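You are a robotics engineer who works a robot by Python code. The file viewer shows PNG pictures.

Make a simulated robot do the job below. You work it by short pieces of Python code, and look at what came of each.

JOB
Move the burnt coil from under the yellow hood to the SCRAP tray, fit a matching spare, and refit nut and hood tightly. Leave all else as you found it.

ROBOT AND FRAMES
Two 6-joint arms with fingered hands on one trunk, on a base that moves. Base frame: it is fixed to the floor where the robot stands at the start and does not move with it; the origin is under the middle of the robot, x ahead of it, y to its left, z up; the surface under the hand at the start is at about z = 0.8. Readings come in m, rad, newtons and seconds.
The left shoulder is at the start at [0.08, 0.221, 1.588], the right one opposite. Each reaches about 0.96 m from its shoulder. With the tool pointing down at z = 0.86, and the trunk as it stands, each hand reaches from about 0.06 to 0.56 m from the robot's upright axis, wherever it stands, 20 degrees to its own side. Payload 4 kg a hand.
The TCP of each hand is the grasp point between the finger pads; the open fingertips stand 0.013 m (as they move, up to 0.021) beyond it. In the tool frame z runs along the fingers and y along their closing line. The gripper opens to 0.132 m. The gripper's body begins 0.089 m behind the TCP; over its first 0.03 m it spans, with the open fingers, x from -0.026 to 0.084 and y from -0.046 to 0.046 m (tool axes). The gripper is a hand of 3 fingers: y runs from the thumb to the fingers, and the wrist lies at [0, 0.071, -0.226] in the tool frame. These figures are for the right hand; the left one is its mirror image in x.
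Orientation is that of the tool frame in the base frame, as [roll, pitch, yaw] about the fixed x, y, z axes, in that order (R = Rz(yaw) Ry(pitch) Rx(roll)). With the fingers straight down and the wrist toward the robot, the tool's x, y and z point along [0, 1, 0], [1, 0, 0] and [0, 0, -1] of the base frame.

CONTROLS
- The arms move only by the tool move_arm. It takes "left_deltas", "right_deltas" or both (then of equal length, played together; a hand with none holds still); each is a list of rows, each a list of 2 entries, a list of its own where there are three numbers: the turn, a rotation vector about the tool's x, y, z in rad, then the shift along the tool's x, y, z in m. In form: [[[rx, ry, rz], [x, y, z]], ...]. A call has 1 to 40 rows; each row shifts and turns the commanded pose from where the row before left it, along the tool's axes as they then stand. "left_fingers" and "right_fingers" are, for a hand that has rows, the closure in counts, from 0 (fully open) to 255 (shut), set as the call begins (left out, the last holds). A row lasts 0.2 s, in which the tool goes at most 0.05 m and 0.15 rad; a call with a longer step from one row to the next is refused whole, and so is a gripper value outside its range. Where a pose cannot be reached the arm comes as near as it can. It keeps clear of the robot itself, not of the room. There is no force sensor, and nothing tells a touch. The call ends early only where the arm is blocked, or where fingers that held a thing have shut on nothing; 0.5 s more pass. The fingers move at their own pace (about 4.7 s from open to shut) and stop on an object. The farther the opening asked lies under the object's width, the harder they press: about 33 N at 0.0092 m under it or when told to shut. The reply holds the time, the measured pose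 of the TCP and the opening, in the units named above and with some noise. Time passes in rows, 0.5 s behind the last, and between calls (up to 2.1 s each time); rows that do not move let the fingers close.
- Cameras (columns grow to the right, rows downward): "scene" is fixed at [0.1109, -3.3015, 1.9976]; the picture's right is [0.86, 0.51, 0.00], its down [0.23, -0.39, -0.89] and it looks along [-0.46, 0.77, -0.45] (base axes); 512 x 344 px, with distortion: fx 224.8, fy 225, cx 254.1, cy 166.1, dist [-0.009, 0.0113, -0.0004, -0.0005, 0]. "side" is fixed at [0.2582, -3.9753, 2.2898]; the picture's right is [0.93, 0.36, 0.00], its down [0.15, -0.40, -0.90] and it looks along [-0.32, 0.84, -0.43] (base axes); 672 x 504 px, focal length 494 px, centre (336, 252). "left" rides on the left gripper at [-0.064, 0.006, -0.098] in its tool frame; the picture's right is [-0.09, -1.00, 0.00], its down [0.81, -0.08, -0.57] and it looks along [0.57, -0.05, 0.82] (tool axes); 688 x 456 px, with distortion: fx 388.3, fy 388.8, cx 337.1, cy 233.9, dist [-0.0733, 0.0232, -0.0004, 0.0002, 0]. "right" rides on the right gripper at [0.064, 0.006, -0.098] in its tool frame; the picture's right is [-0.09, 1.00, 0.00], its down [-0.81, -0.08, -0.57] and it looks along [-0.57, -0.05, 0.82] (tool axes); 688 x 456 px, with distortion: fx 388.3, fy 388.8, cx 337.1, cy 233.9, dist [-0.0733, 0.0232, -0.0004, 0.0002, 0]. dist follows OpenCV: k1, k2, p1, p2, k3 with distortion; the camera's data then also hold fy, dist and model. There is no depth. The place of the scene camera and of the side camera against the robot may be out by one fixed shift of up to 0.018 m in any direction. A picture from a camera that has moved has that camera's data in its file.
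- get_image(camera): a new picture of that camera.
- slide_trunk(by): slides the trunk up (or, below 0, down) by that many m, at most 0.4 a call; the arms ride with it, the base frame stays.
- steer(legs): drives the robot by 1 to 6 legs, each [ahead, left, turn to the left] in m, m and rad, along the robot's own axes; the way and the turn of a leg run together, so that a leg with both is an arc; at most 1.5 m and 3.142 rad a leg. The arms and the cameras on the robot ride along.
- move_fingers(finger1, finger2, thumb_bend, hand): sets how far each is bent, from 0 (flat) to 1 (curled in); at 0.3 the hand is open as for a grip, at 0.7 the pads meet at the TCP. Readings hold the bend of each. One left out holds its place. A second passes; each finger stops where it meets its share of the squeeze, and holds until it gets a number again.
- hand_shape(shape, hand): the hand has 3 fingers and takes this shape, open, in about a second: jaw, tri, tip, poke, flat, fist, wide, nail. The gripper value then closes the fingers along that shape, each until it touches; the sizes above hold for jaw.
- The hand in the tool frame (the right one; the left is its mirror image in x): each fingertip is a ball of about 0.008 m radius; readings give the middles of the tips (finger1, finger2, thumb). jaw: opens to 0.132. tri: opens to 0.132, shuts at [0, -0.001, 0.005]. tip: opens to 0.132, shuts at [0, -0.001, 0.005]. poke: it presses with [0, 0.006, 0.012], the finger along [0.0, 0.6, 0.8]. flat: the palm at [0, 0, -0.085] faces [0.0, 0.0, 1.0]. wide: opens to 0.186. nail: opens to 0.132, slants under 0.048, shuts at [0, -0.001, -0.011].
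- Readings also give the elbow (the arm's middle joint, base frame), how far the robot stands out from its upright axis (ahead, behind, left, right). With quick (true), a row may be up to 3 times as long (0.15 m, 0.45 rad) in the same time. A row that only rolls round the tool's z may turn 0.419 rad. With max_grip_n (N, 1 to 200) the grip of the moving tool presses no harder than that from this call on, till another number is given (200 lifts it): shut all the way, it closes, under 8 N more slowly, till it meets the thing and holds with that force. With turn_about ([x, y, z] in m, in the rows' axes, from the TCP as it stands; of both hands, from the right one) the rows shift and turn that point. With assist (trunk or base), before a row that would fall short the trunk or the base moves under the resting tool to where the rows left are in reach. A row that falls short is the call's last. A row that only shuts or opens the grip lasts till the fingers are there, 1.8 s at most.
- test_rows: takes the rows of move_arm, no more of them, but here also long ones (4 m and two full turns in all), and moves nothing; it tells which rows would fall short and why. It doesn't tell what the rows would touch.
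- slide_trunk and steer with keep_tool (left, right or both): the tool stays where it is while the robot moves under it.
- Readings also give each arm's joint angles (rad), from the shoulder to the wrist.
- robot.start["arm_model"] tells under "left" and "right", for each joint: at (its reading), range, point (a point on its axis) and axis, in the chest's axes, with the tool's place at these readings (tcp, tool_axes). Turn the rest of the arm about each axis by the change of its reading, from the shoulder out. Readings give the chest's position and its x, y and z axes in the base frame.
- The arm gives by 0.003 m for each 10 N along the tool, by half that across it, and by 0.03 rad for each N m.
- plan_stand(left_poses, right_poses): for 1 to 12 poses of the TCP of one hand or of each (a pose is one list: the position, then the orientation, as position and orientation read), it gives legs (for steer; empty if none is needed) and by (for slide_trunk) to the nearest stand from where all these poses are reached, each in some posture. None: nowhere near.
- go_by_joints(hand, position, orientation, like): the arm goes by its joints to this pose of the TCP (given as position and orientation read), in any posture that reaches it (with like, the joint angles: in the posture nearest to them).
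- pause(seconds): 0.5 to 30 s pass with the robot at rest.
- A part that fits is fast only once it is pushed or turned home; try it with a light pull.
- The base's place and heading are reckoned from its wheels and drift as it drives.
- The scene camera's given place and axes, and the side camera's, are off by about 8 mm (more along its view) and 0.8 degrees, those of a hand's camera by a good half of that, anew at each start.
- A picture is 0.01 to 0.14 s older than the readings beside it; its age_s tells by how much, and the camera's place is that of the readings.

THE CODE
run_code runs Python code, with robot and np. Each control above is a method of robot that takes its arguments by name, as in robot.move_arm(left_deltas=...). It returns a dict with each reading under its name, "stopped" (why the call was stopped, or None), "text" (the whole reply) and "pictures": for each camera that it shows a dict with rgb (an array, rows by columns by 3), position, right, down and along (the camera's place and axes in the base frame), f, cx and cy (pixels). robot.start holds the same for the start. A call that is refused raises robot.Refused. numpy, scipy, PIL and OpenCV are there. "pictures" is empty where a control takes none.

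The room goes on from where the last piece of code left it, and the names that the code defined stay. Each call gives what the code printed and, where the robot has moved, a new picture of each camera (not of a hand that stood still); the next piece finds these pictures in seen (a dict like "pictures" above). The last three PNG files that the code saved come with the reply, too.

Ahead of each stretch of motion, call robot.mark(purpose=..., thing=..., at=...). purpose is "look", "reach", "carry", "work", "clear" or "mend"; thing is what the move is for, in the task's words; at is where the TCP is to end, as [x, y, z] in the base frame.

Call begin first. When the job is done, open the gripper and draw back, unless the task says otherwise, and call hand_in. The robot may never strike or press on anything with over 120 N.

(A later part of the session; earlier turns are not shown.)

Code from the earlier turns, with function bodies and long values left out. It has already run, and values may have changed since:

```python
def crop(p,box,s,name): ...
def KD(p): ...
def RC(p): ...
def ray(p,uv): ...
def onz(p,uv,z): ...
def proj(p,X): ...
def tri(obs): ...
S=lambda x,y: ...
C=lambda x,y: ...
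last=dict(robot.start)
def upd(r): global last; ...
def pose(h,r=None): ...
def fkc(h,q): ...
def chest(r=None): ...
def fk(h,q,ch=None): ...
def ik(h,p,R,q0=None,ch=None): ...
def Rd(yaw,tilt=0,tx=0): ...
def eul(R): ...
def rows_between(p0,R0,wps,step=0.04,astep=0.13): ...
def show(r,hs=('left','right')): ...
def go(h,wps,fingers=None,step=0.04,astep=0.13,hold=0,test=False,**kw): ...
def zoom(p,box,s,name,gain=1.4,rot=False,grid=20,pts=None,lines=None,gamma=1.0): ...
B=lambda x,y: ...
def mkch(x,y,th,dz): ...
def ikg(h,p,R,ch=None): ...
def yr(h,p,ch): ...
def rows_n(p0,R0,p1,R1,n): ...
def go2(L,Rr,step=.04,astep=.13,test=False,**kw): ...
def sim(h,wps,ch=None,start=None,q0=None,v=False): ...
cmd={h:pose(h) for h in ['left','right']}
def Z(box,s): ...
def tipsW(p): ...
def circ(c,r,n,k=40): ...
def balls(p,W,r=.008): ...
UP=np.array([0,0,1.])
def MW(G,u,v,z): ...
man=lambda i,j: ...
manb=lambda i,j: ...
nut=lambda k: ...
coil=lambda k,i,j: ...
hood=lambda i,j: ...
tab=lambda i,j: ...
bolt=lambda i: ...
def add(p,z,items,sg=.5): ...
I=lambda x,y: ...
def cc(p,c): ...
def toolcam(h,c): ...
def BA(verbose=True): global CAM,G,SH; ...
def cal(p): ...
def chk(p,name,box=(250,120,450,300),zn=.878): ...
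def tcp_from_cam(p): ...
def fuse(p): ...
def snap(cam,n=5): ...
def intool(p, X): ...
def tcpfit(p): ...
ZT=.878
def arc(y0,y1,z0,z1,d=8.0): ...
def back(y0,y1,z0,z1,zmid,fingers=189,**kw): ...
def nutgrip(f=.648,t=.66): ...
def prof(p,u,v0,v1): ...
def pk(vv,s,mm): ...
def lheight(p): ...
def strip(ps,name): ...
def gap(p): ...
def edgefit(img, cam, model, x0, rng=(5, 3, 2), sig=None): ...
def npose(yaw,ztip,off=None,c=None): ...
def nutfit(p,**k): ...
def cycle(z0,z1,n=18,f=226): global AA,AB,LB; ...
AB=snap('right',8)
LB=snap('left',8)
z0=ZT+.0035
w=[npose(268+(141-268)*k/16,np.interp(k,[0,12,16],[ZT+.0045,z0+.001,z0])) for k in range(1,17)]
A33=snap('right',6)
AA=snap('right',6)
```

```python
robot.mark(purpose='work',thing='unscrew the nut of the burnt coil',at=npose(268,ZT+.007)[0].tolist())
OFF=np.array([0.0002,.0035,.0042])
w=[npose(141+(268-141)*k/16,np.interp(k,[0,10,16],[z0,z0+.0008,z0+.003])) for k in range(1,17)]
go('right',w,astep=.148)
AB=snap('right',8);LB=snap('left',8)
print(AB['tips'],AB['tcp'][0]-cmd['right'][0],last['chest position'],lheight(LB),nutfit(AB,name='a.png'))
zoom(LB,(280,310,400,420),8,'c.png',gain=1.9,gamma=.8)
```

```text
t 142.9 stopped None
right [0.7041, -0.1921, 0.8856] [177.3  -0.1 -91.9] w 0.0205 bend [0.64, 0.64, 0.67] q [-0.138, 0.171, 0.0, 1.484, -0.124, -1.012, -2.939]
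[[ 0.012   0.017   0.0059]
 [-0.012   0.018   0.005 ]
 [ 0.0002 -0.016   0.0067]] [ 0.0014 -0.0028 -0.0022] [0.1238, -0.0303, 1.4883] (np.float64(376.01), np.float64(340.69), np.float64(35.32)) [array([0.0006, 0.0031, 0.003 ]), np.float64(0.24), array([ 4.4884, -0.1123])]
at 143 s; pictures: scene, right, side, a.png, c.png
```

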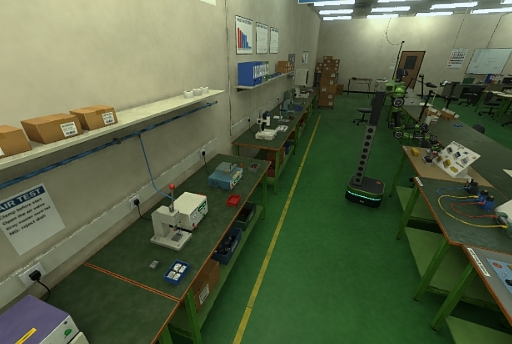

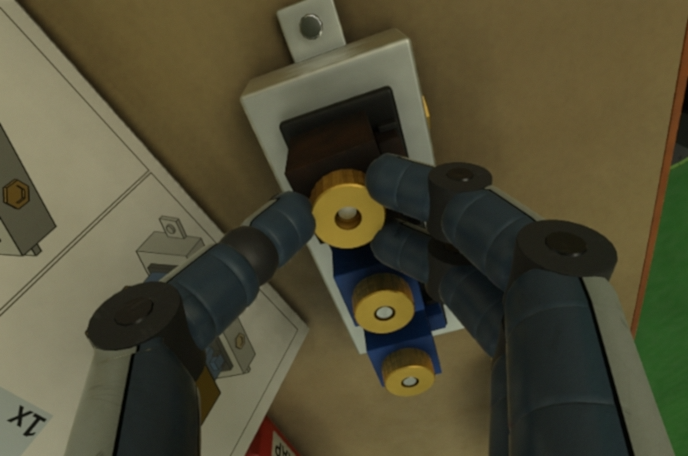

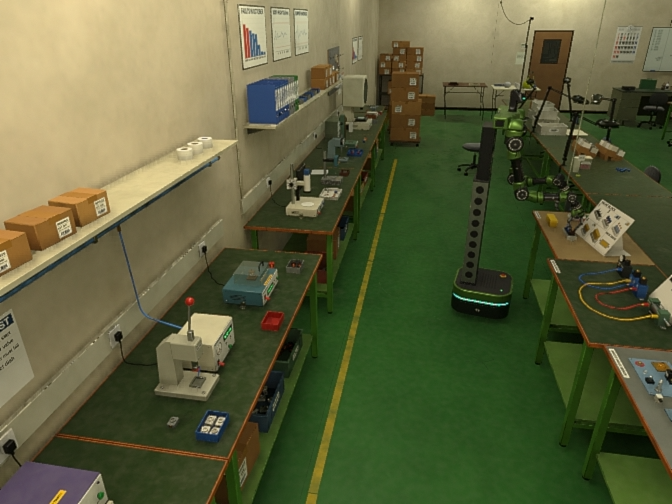

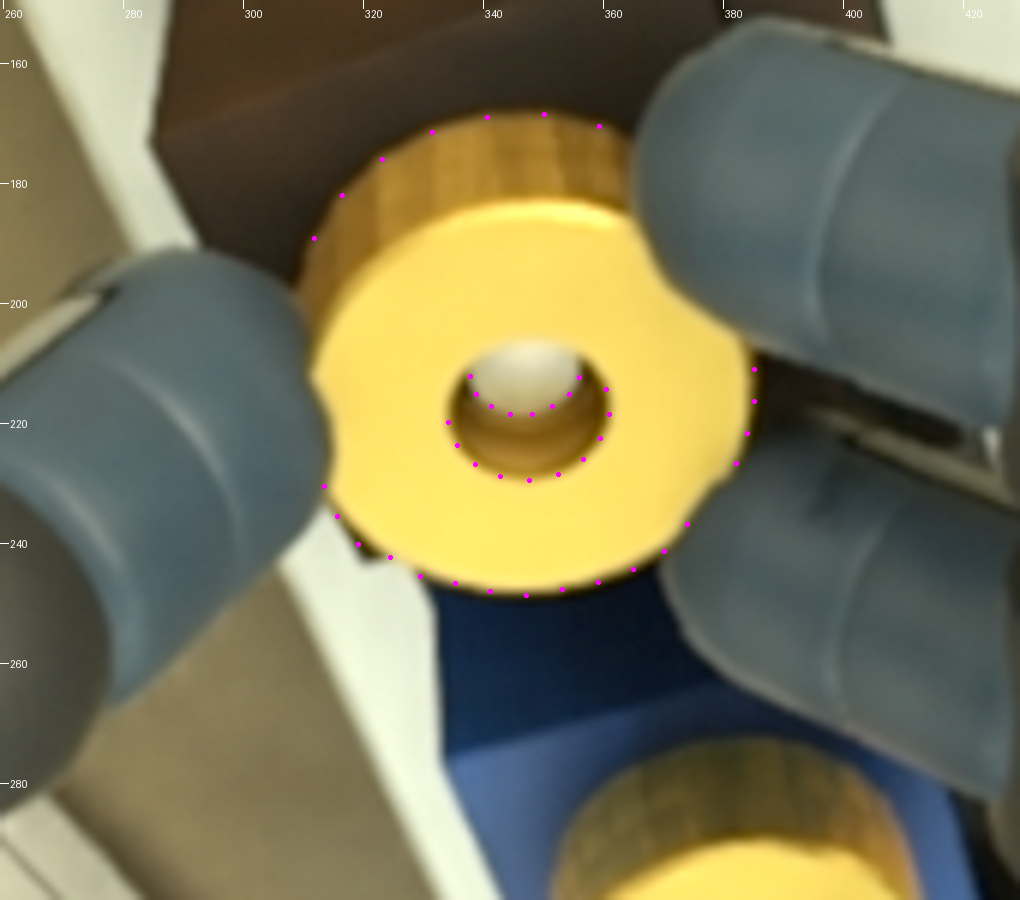

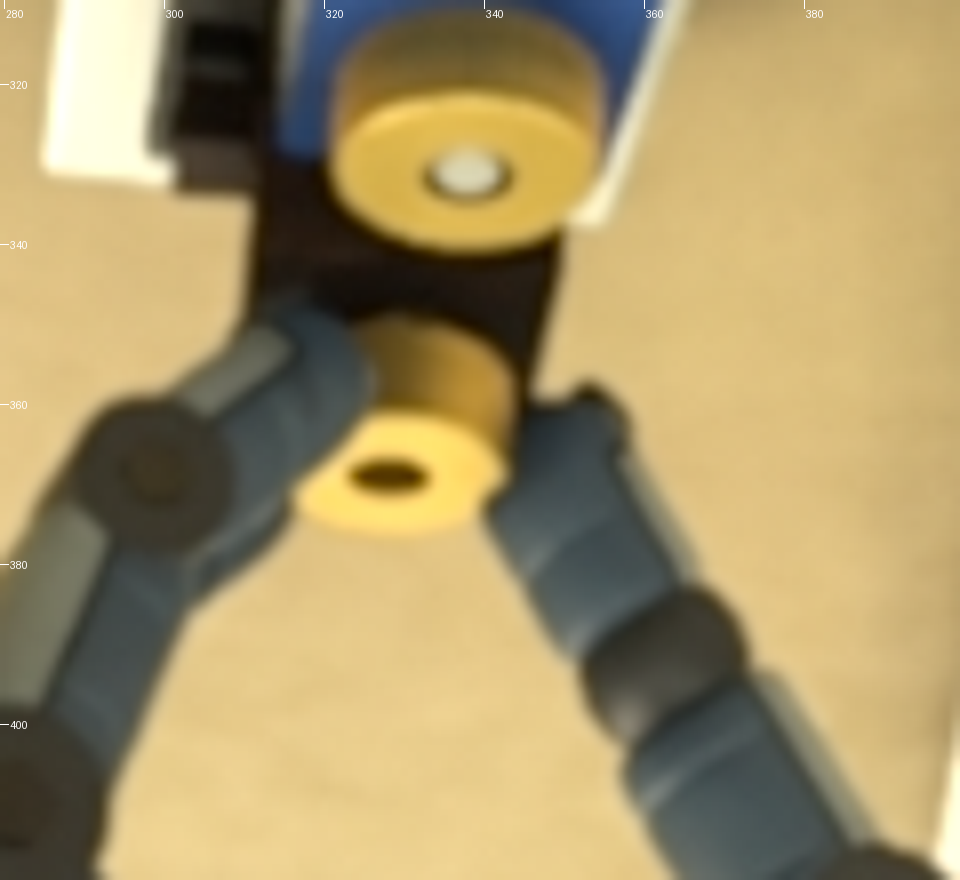

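```python
c,Rc=chest()
for dz in (0,.01,.02,.03,.04):
  for zz_ in (ZT,ZT+.008):
    print(dz,zz_,end=' ');sim('right',[npose(y,zz_) for y in np.arange(260,-70,-7.)],ch=(c+dz*UP,Rc),start=npose(267,zz_))
```

```text
0 0.878 n 48 maxerr 0.0211 min [-0.23  0.19  0.    0.74 -0.64 -2.01 -2.75] max [-0.01  0.62  0.    1.45  0.65 -1.02  2.82]
0 0.886 n 48 maxerr 0.027 min [-0.23  0.18  0.    0.71 -0.64 -2.01 -2.76] max [-0.01  0.64  0.    1.47  0.65 -1.04  2.82]
0.01 0.878 n 48 maxerr 0.0135 min [-0.23  0.19  0.    0.77 -0.64 -2.01 -2.74] max [-0.01  0.59  0.    1.42  0.65 -0.99  2.81]
0.01 0.886 n 48 maxerr 0.0196 min [-0.23  0.19  0.    0.75 -0.64 -2.01 -2.75] max [-0.01  0.61  0.    1.44  0.65 -1.01  2.82]
0.02 0.878 n 48 maxerr 0.0057 min [-0.23  0.19  0.    0.79 -0.65 -2.01 -2.74] max [-0.01  0.57  0.    1.38  0.65 -0.96  2.8 ]
0.02 0.886 n 48 maxerr 0.0119 min [-0.23  0.19  0.    0.77 -0.64 -2.01 -2.74] max [-0.01  0.59  0.    1.41  0.65 -0.98  2.81]
0.03 0.878 n 48 maxerr 0.0 min [-0.23  0.19  0.    0.78 -0.65 -2.   -2.73] max [-0.01  0.57  0.    1.35  0.65 -0.93  2.79]
0.03 0.886 n 48 maxerr 0.0042 min [-0.23  0.19  0.    0.79 -0.65 -2.01 -2.73] max [-0.01  0.57  0.    1.38  0.65 -0.95  2.8 ]
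0.04 0.878 n 48 maxerr 0.0 min [-0.23  0.2   0.    0.72 -0.65 -1.95 -2.72] max [-0.01  0.58  0.    1.31  0.65 -0.9   2.79]
0.04 0.886 n 48 maxerr 0.0 min [-0.23  0.19  0.    0.77 -0.65 -1.99 -2.73] max [-0.01  0.57  0.    1.34  0.65 -0.92  2.79]
at 143 s; pictures: none, as the robot has not moved
```

```python
go('right',[],fingers=189,hold=1,max_grip_n=20)
r=upd(robot.slide_trunk(by=.045));show(r);print(last['chest position'])
for h in cmd: cmd[h]=(cmd[h][0]+.045*UP,cmd[h][1]);print(h,pose(h)[0]-cmd[h][0])
OFF=np.array([0.0002,.0028,.0042]);z0=ZT+.0035
Y0=-60
w=[npose(268+(Y0-268)*k/39,np.interp(k,[0,11,35,39],[ZT+.0515,z0+.007,z0+.007,z0])) for k in range(1,40)]
sim('right',w);t=go('right',w,astep=.148,test=True)
```

```text
t 144.1 stopped None
right [0.7041, -0.1918, 0.8854] [177.3   0.  -92. ] w 0.0344 bend [0.6, 0.6, 0.59] q [-0.138, 0.171, 0.0, 1.484, -0.124, -1.012, -2.937]
t 145.4 stopped None
left [0.6315, 0.0204, 0.9928] [179.7  -8.  -76. ] w 0.0721 bend [0.48, 0.48, 0.48] q [-0.417, 0.028, 0.0, 1.827, -0.333, -1.229, -2.419]
right [0.7036, -0.1907, 0.9301] [177.2   0.  -92. ] w 0.0343 bend [0.6, 0.6, 0.59] q [-0.138, 0.173, 0.0, 1.482, -0.124, -1.016, -2.937]
[0.1241, -0.031, 1.533]
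left [ 0.0015  0.0004 -0.0022]
right [ 0.0007 -0.0016 -0.0034]
n 78 maxerr 0.0 min [-0.23  0.18  0.    0.75 -0.65 -1.98 -2.84] max [-0.01  0.58  0.    1.47  0.65 -0.94  2.57]
every row is in reach
right fingertips at the last pose, as now bent (base frame): [[0.687, -0.213, 0.88], [0.675, -0.192, 0.88], [0.725, -0.177, 0.879]]
at 145 s; pictures: scene, right, left, side
```

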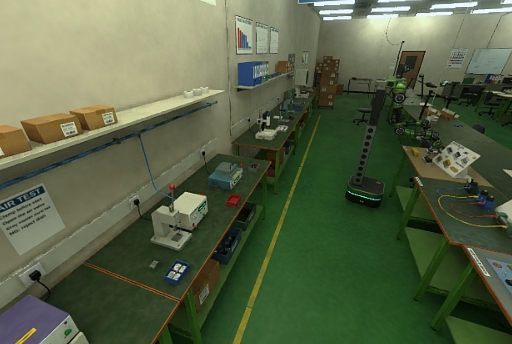

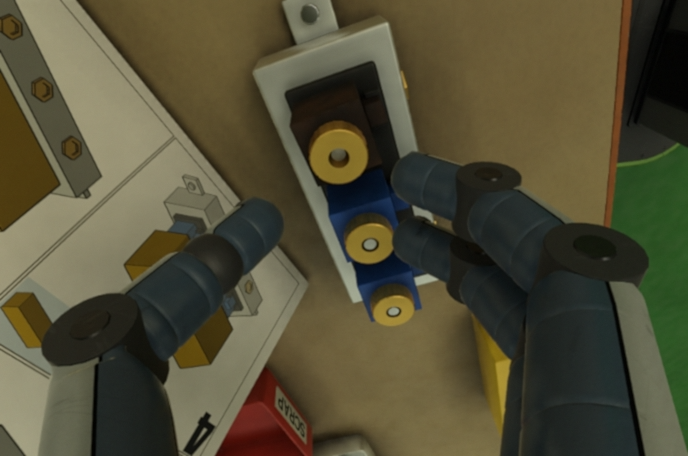

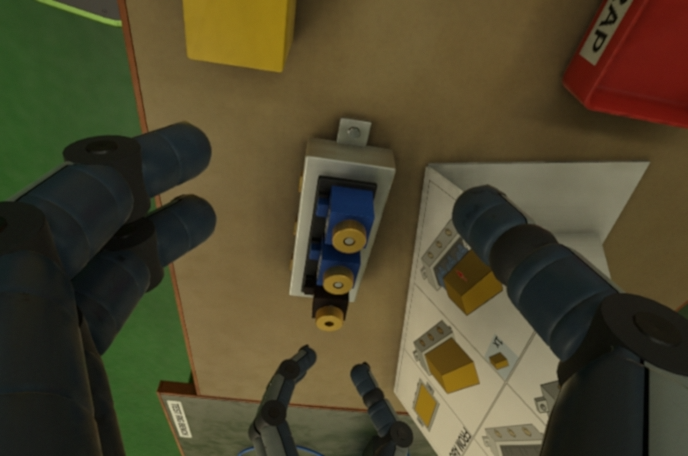

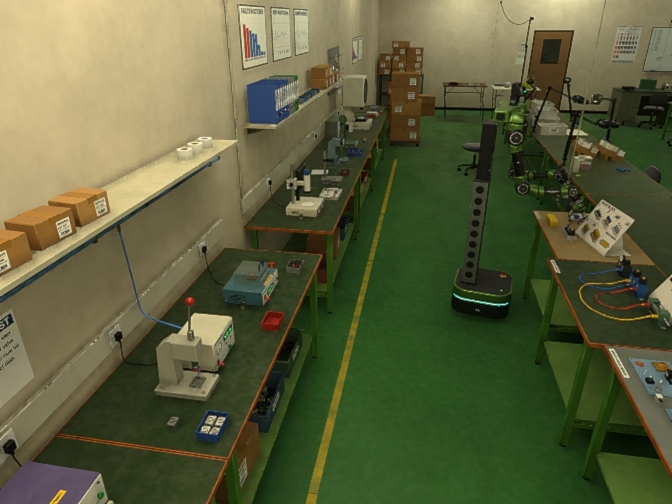

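```python
go('right',w,astep=.148)
A34=snap('right',6);L34=snap('left',6);print(A34['tcp'][0]-cmd['right'][0],nutfit(A34,name='a.png'))
zoom(L34,(280,265,400,375),8,'c.png',gain=1.9,gamma=.8)
```

```text
t 153.7 stopped None
right [0.7025, -0.1894, 0.8824] [177.2  -0.2 -60.1] w 0.0343 bend [0.6, 0.6, 0.59] q [-0.072, 0.197, 0.0, 1.312, 0.328, -0.935, 2.573]
[ 0.0011 -0.0022 -0.0027] [array([ 0.0017,  0.0029, -0.0003]), np.float64(0.31), array([4.2301, 0.0487])]
at 154 s; pictures: scene, right, side, a.png, c.png
```

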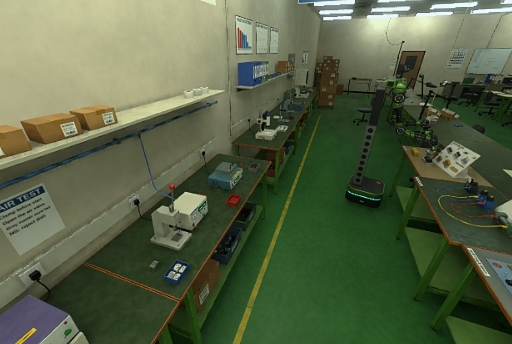

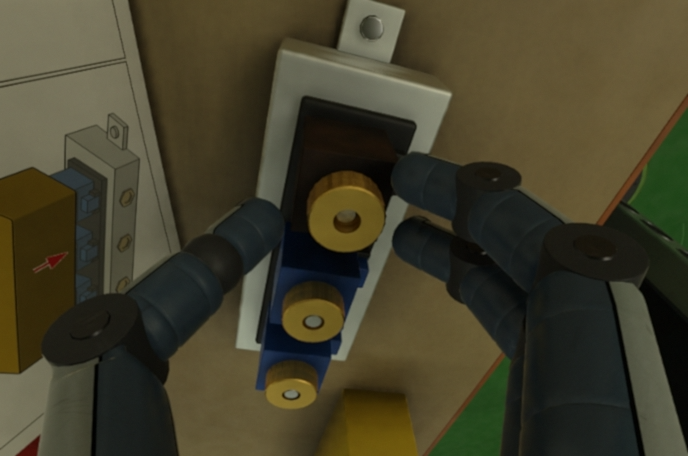

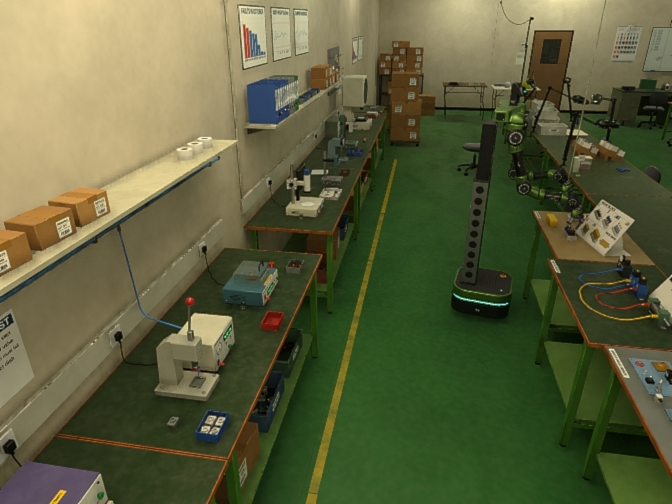

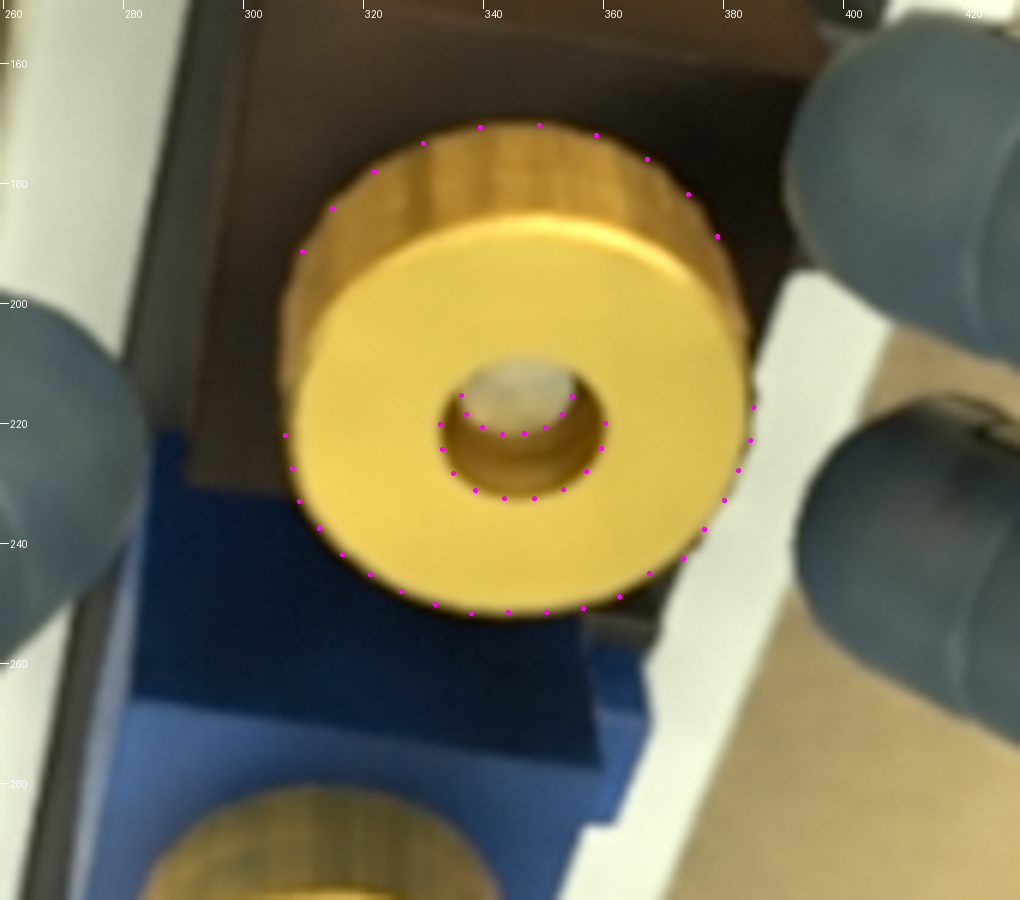

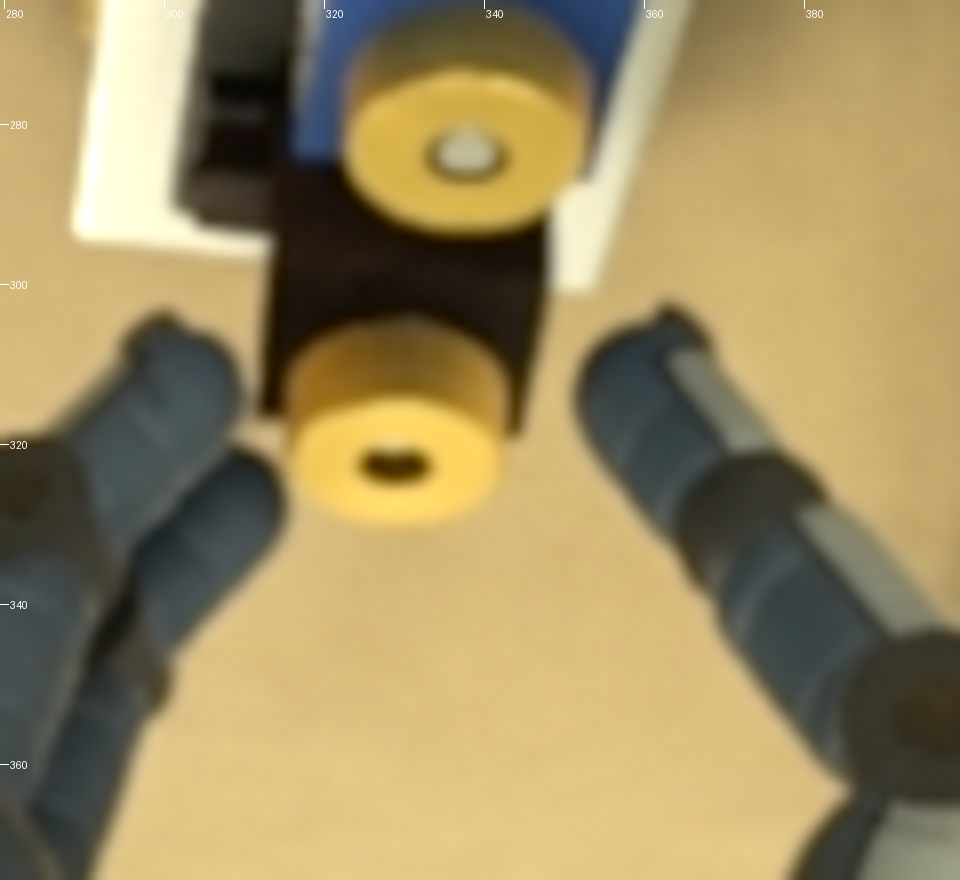

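```python
NUT=np.array([.6997,-.1902])
go('right',[npose(Y0,z0)])
nutgrip(.645,.67)
go('right',[],hold=3)
AA=snap('right',6);print(AA['tips'],AA['tcp'][0]-cmd['right'][0],nutfit(AA))
OFF=np.array([0.0002,.0034,.0042]);NUT=np.array([.6995,-.1897])
go('right',arc(Y0,100,z0,z0+.0012,d=8),astep=.148)
AB=snap('right',8);LB=snap('left',8)
print(AB['tips'],AB['tcp'][0]-cmd['right'][0],last['chest position'],nutfit(AB,name='a.png'))
zoom(LB,(280,265,400,375),8,'c.png',gain=1.9,gamma=.8)
```

```text
t 154.3 stopped None
right [0.7019, -0.1901, 0.8831] [177.   -0.3 -60. ] w 0.0343 bend [0.6, 0.6, 0.59] q [-0.068, 0.197, 0.0, 1.311, 0.33, -0.935, 2.567]
t 155.6 stopped None
right [0.7046, -0.191, 0.8839] [177.   -0.3 -59.9] w 0.0195 bend [0.63, 0.63, 0.68] q [-0.07, 0.199, 0.0, 1.311, 0.33, -0.934, 2.567]
[[0.0122, 0.019, 0.0058], [-0.012, 0.0191, 0.0061], [0.0, -0.0131, 0.0042]]
t 156.4 stopped None
right [0.7035, -0.19, 0.8825] [176.9  -0.3 -59.9] w 0.019 bend [0.65, 0.65, 0.65] q [-0.07, 0.199, 0.0, 1.309, 0.33, -0.934, 2.566]
[[ 0.0123  0.0175  0.0041]
 [-0.012   0.0177  0.0048]
 [ 0.0004 -0.0152  0.0026]] [ 0.0014 -0.0012 -0.003 ] [array([ 0.0002,  0.0034, -0.0012]), np.float64(0.25), array([ 4.14  , -0.0227])]
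t 161.0 stopped None
right [0.6963, -0.1935, 0.8857] [176.9   0.1  99.8] w 0.0216 bend [0.63, 0.64, 0.65] q [-0.12, 0.564, 0.0, 0.763, -0.035, -1.965, -0.051]
[[ 0.0118  0.0192  0.0061]
 [-0.012   0.0177  0.0048]
 [ 0.0004 -0.0152  0.0026]] [ 0.0008 -0.0027 -0.0014] [0.1223, -0.0292, 1.533] [array([0.0015, 0.0036, 0.0021]), np.float64(0.17), array([ 4.4517, -0.0426])]
at 161 s; pictures: scene, right, side, a.png, c.png
```

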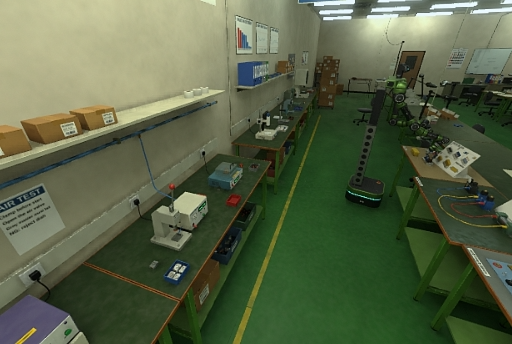

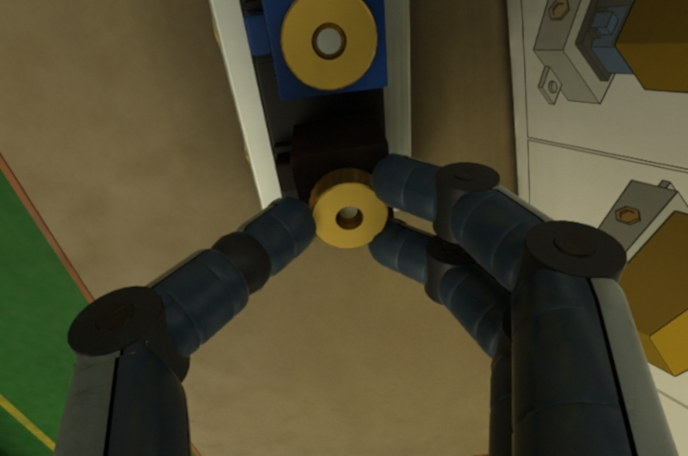

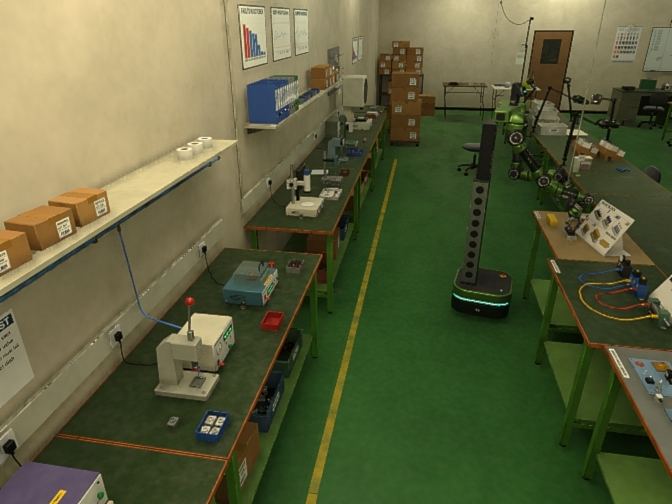

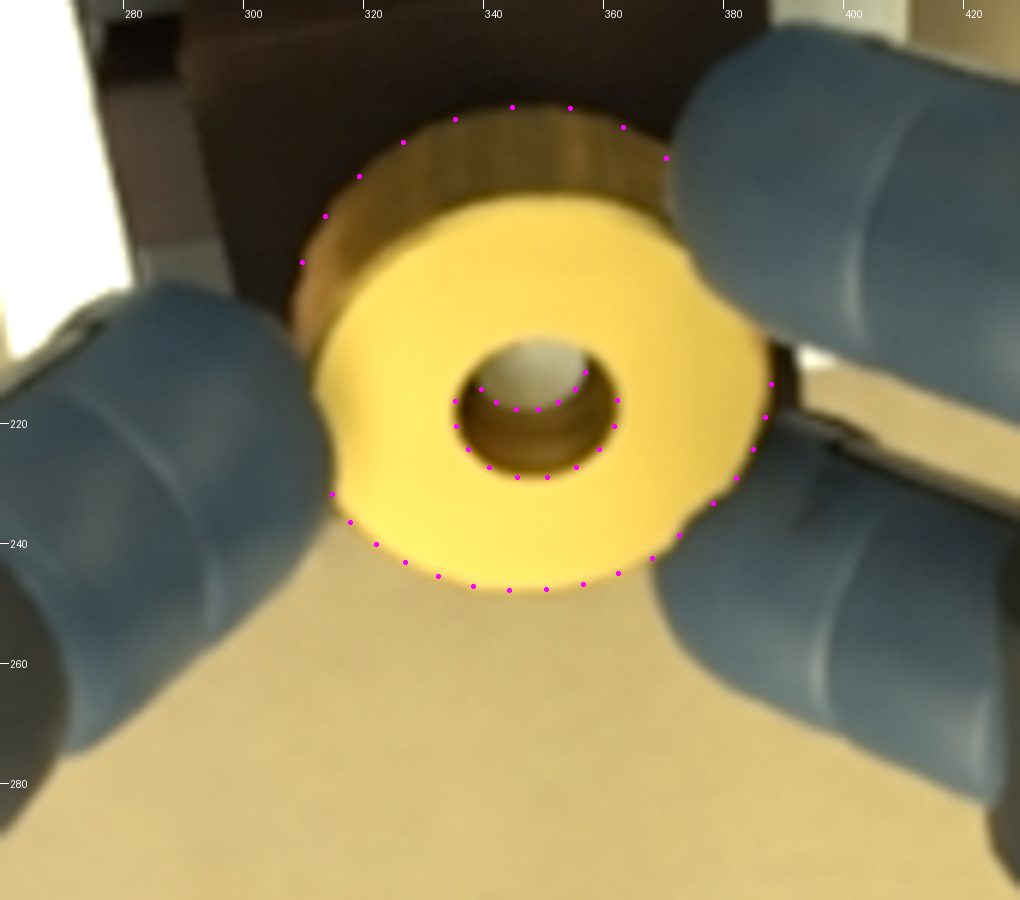

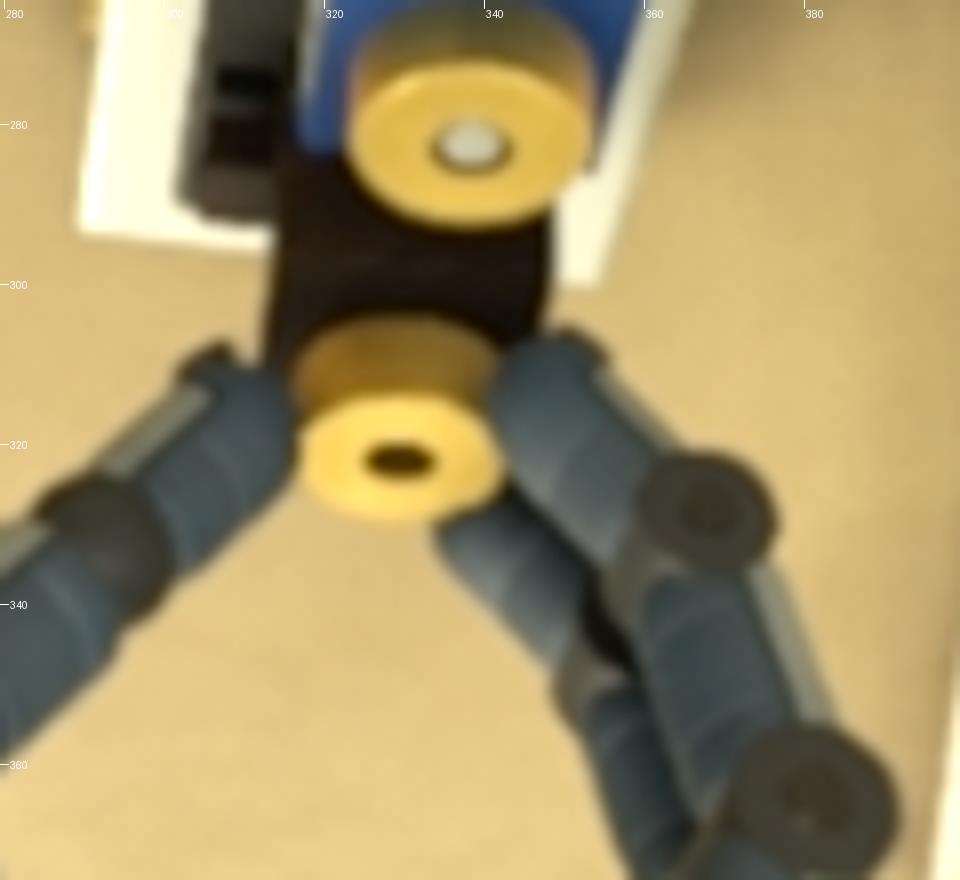

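```python
NUT=np.array([.6993,-.1892])
go('right',arc(100,268,z0+.0008,z0+.002,d=8),astep=.148)
AB=snap('right',8);LB=snap('left',8)
print(AB['tips'],AB['tcp'][0]-cmd['right'][0],last['chest position'],nutfit(AB,name='a.png'))
zoom(LB,(280,265,400,375),8,'c.png',gain=1.9,gamma=.8)
```

```text
t 166.0 stopped None
right [0.7052, -0.1917, 0.8882] [177.1  -0.3 -92.2] w 0.0177 bend [0.65, 0.63, 0.68] q [-0.14, 0.188, 0.0, 1.337, -0.143, -0.888, -2.911]
[[ 0.0124  0.0171  0.0037]
 [-0.0119  0.0194  0.0047]
 [ 0.     -0.0132  0.0054]] [ 0.0021 -0.0021  0.0005] [0.1226, -0.0294, 1.533] [array([-0.0008,  0.005 ,  0.0033]), np.float64(0.19), array([ 3.5767, -1.8648])]
at 166 s; pictures: scene, right, side, a.png, c.png
```

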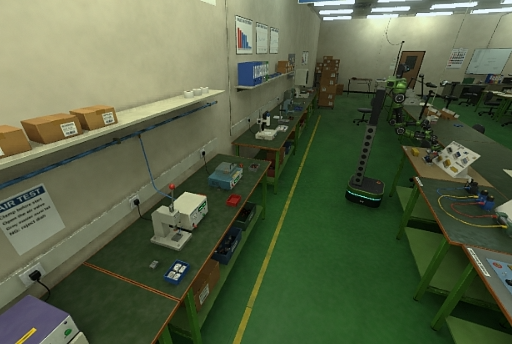

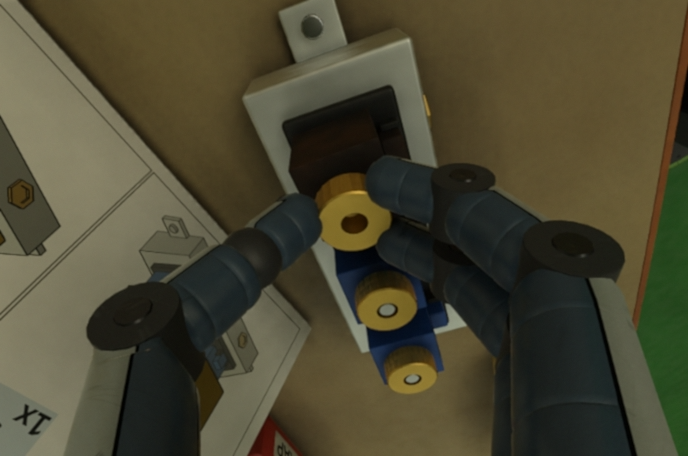

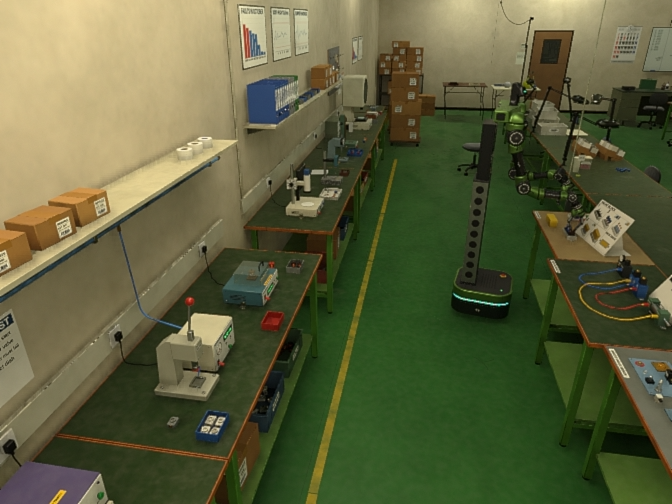

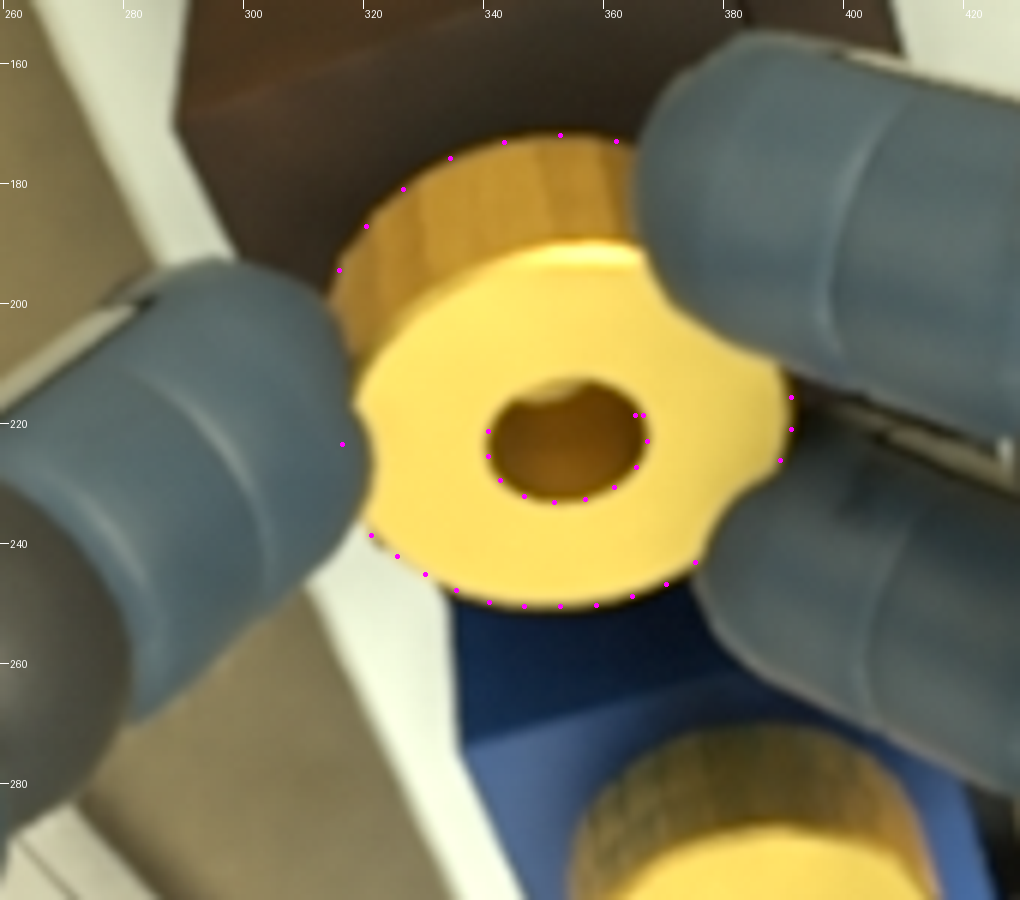

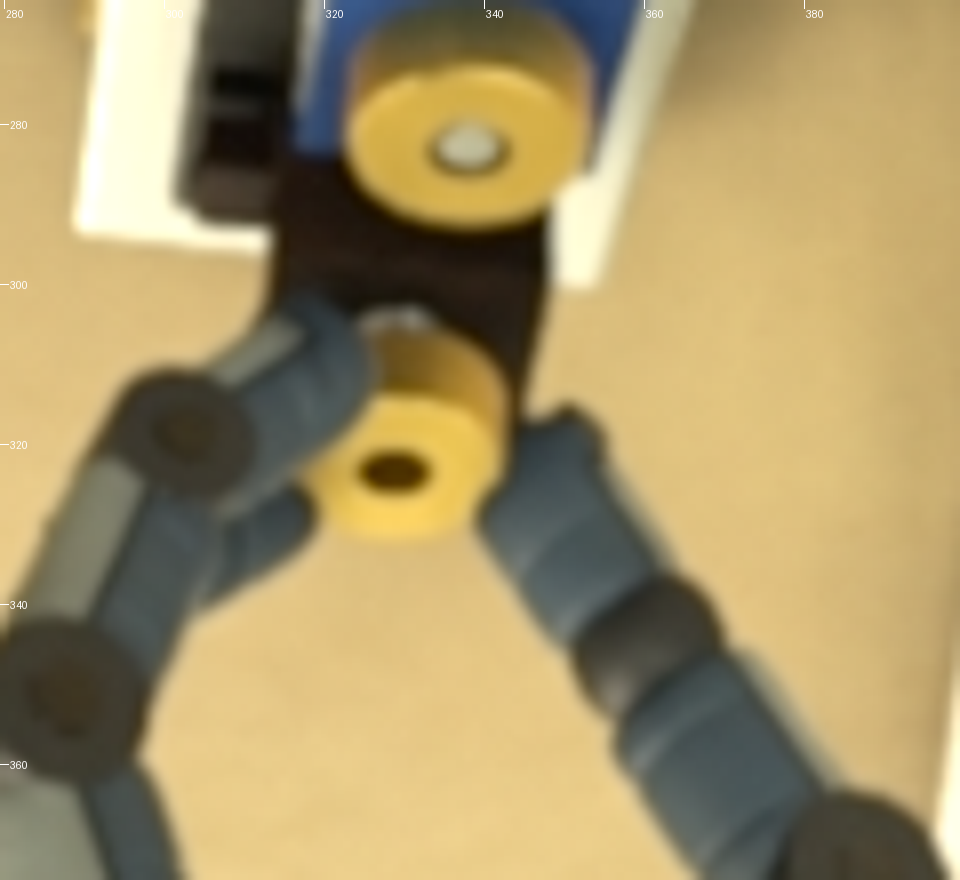

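```python
robot.mark(purpose='reach',thing='loose nut',at=npose(268,ZT+.004)[0].tolist())
go('right',[],fingers=192,hold=1,max_grip_n=7)
TILT=-2.0;OFF=np.array([0.0002,.0022,.0042])
AB=snap('right',8);LB=snap('left',8)
print(AB['tips'],AB['tcp'][0]-cmd['right'][0],last['chest position'],nutfit(AB,name='a.png'))
zoom(LB,(280,265,400,375),8,'c.png',gain=1.9,gamma=.8)
```

```text
t 167.2 stopped None
right [0.7043, -0.1914, 0.8862] [177.1  -0.2 -92.2] w 0.0327 bend [0.6, 0.6, 0.6] q [-0.14, 0.188, 0.0, 1.337, -0.143, -0.888, -2.909]
[[ 0.0123  0.0236  0.0058]
 [-0.012   0.0255  0.0046]
 [ 0.0003 -0.0264  0.0044]] [ 0.0011 -0.0028 -0.0007] [0.1223, -0.0292, 1.533] [array([0.0006, 0.0038, 0.0032]), np.float64(0.22), array([5.2943, 0.2739])]
at 167 s; pictures: scene, right, side, a.png, c.png
```

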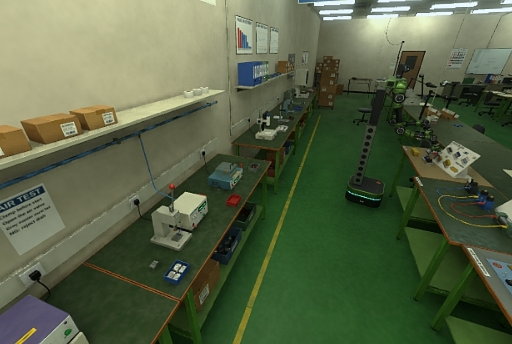

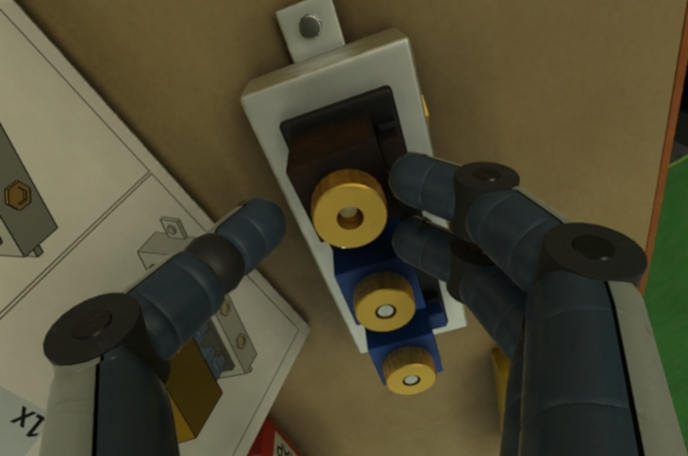

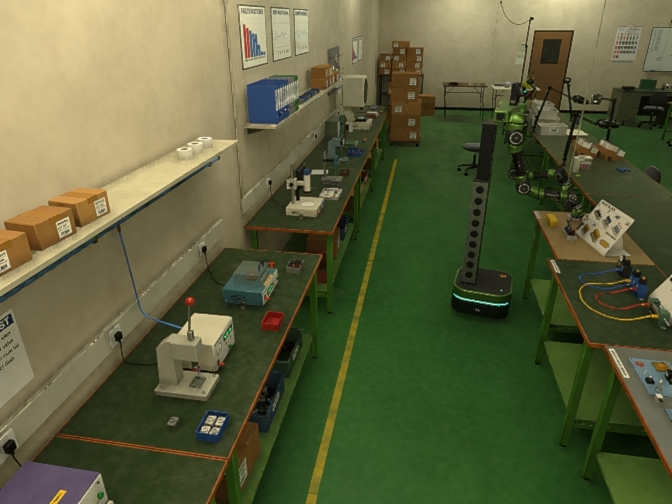

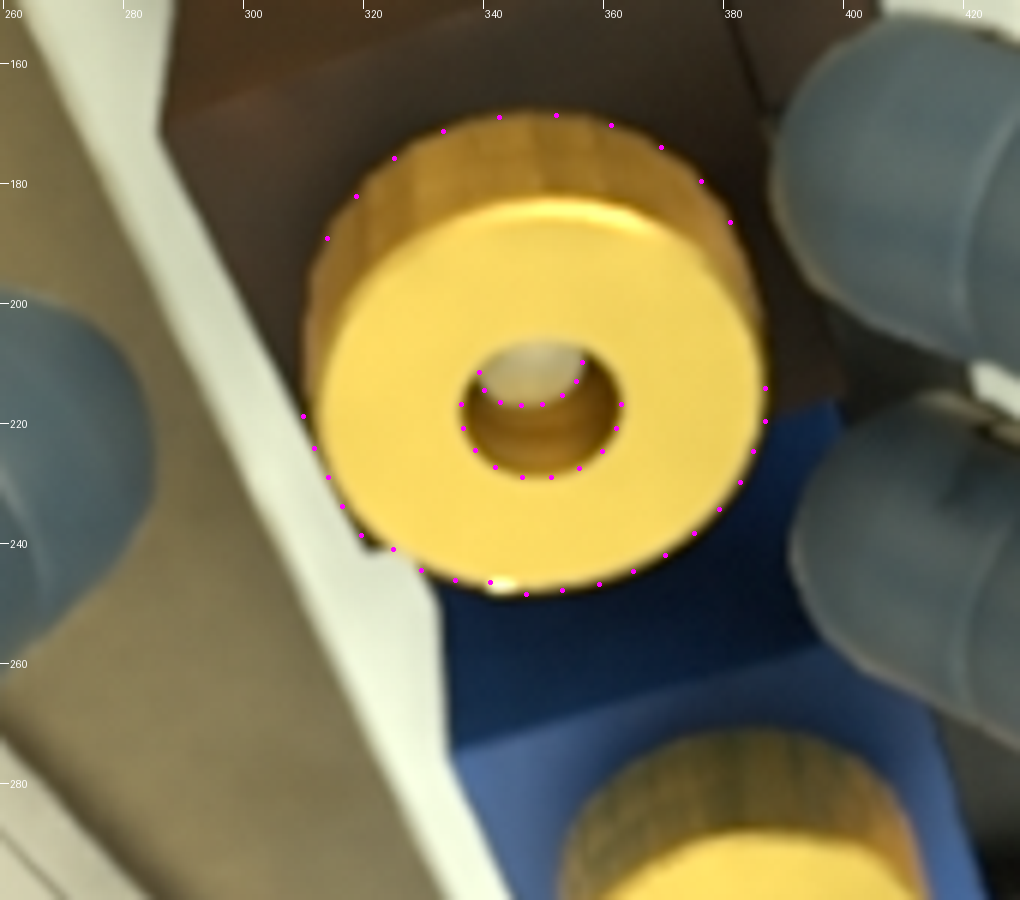

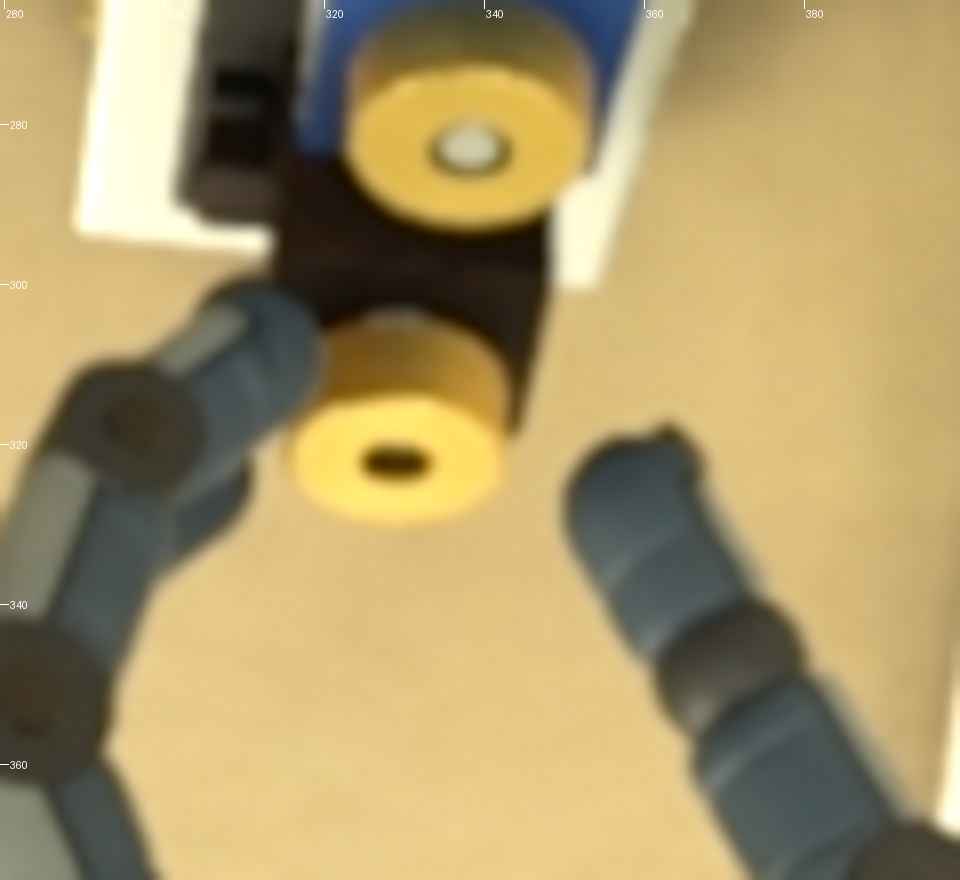

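```python
A35=AB
OFF=np.array([-.0003,.0018,.0042]);z1=z0-.0024
go('right',[npose(268,z1)],step=.0025)
A36=snap('right',6);print(A36['tcp'][0]-cmd['right'][0],nutfit(A36))
go('right',[],fingers=228,hold=2)
A37=snap('right',8);LB=snap('left',8);NUTPOSE=cmd['right']
print(A37['tips'],A37['tcp'][0]-cmd['right'][0],nutfit(A37,name='a.png'))
zoom(LB,(280,265,400,375),8,'c.png',gain=1.9,gamma=.8)
```

```text
t 168.2 stopped None
right [0.7013, -0.1914, 0.8826] [178.   -0.2 -91.8] w 0.0323 bend [0.6, 0.6, 0.6] q [-0.138, 0.173, 0.0, 1.34, -0.141, -0.86, -2.916]
[ 0.0009 -0.0018 -0.0006] [array([-0.0004,  0.0017, -0.0011]), np.float64(0.24), array([5.0868, 0.4354])]
t 169.4 stopped None
right [0.7014, -0.1914, 0.8829] [178.   -0.2 -91.8] w 0.0188 bend [0.66, 0.66, 0.65] q [-0.138, 0.171, 0.0, 1.342, -0.141, -0.86, -2.916]
[[ 0.0122  0.0148  0.0039]
 [-0.012   0.0153  0.0058]
 [-0.0001 -0.0161  0.0029]] [ 0.001  -0.0018 -0.0004] [array([-0.0003,  0.0017, -0.0013]), np.float64(0.31), array([5.508, 0.433])]
at 169 s; pictures: scene, right, side, a.png, c.png
```

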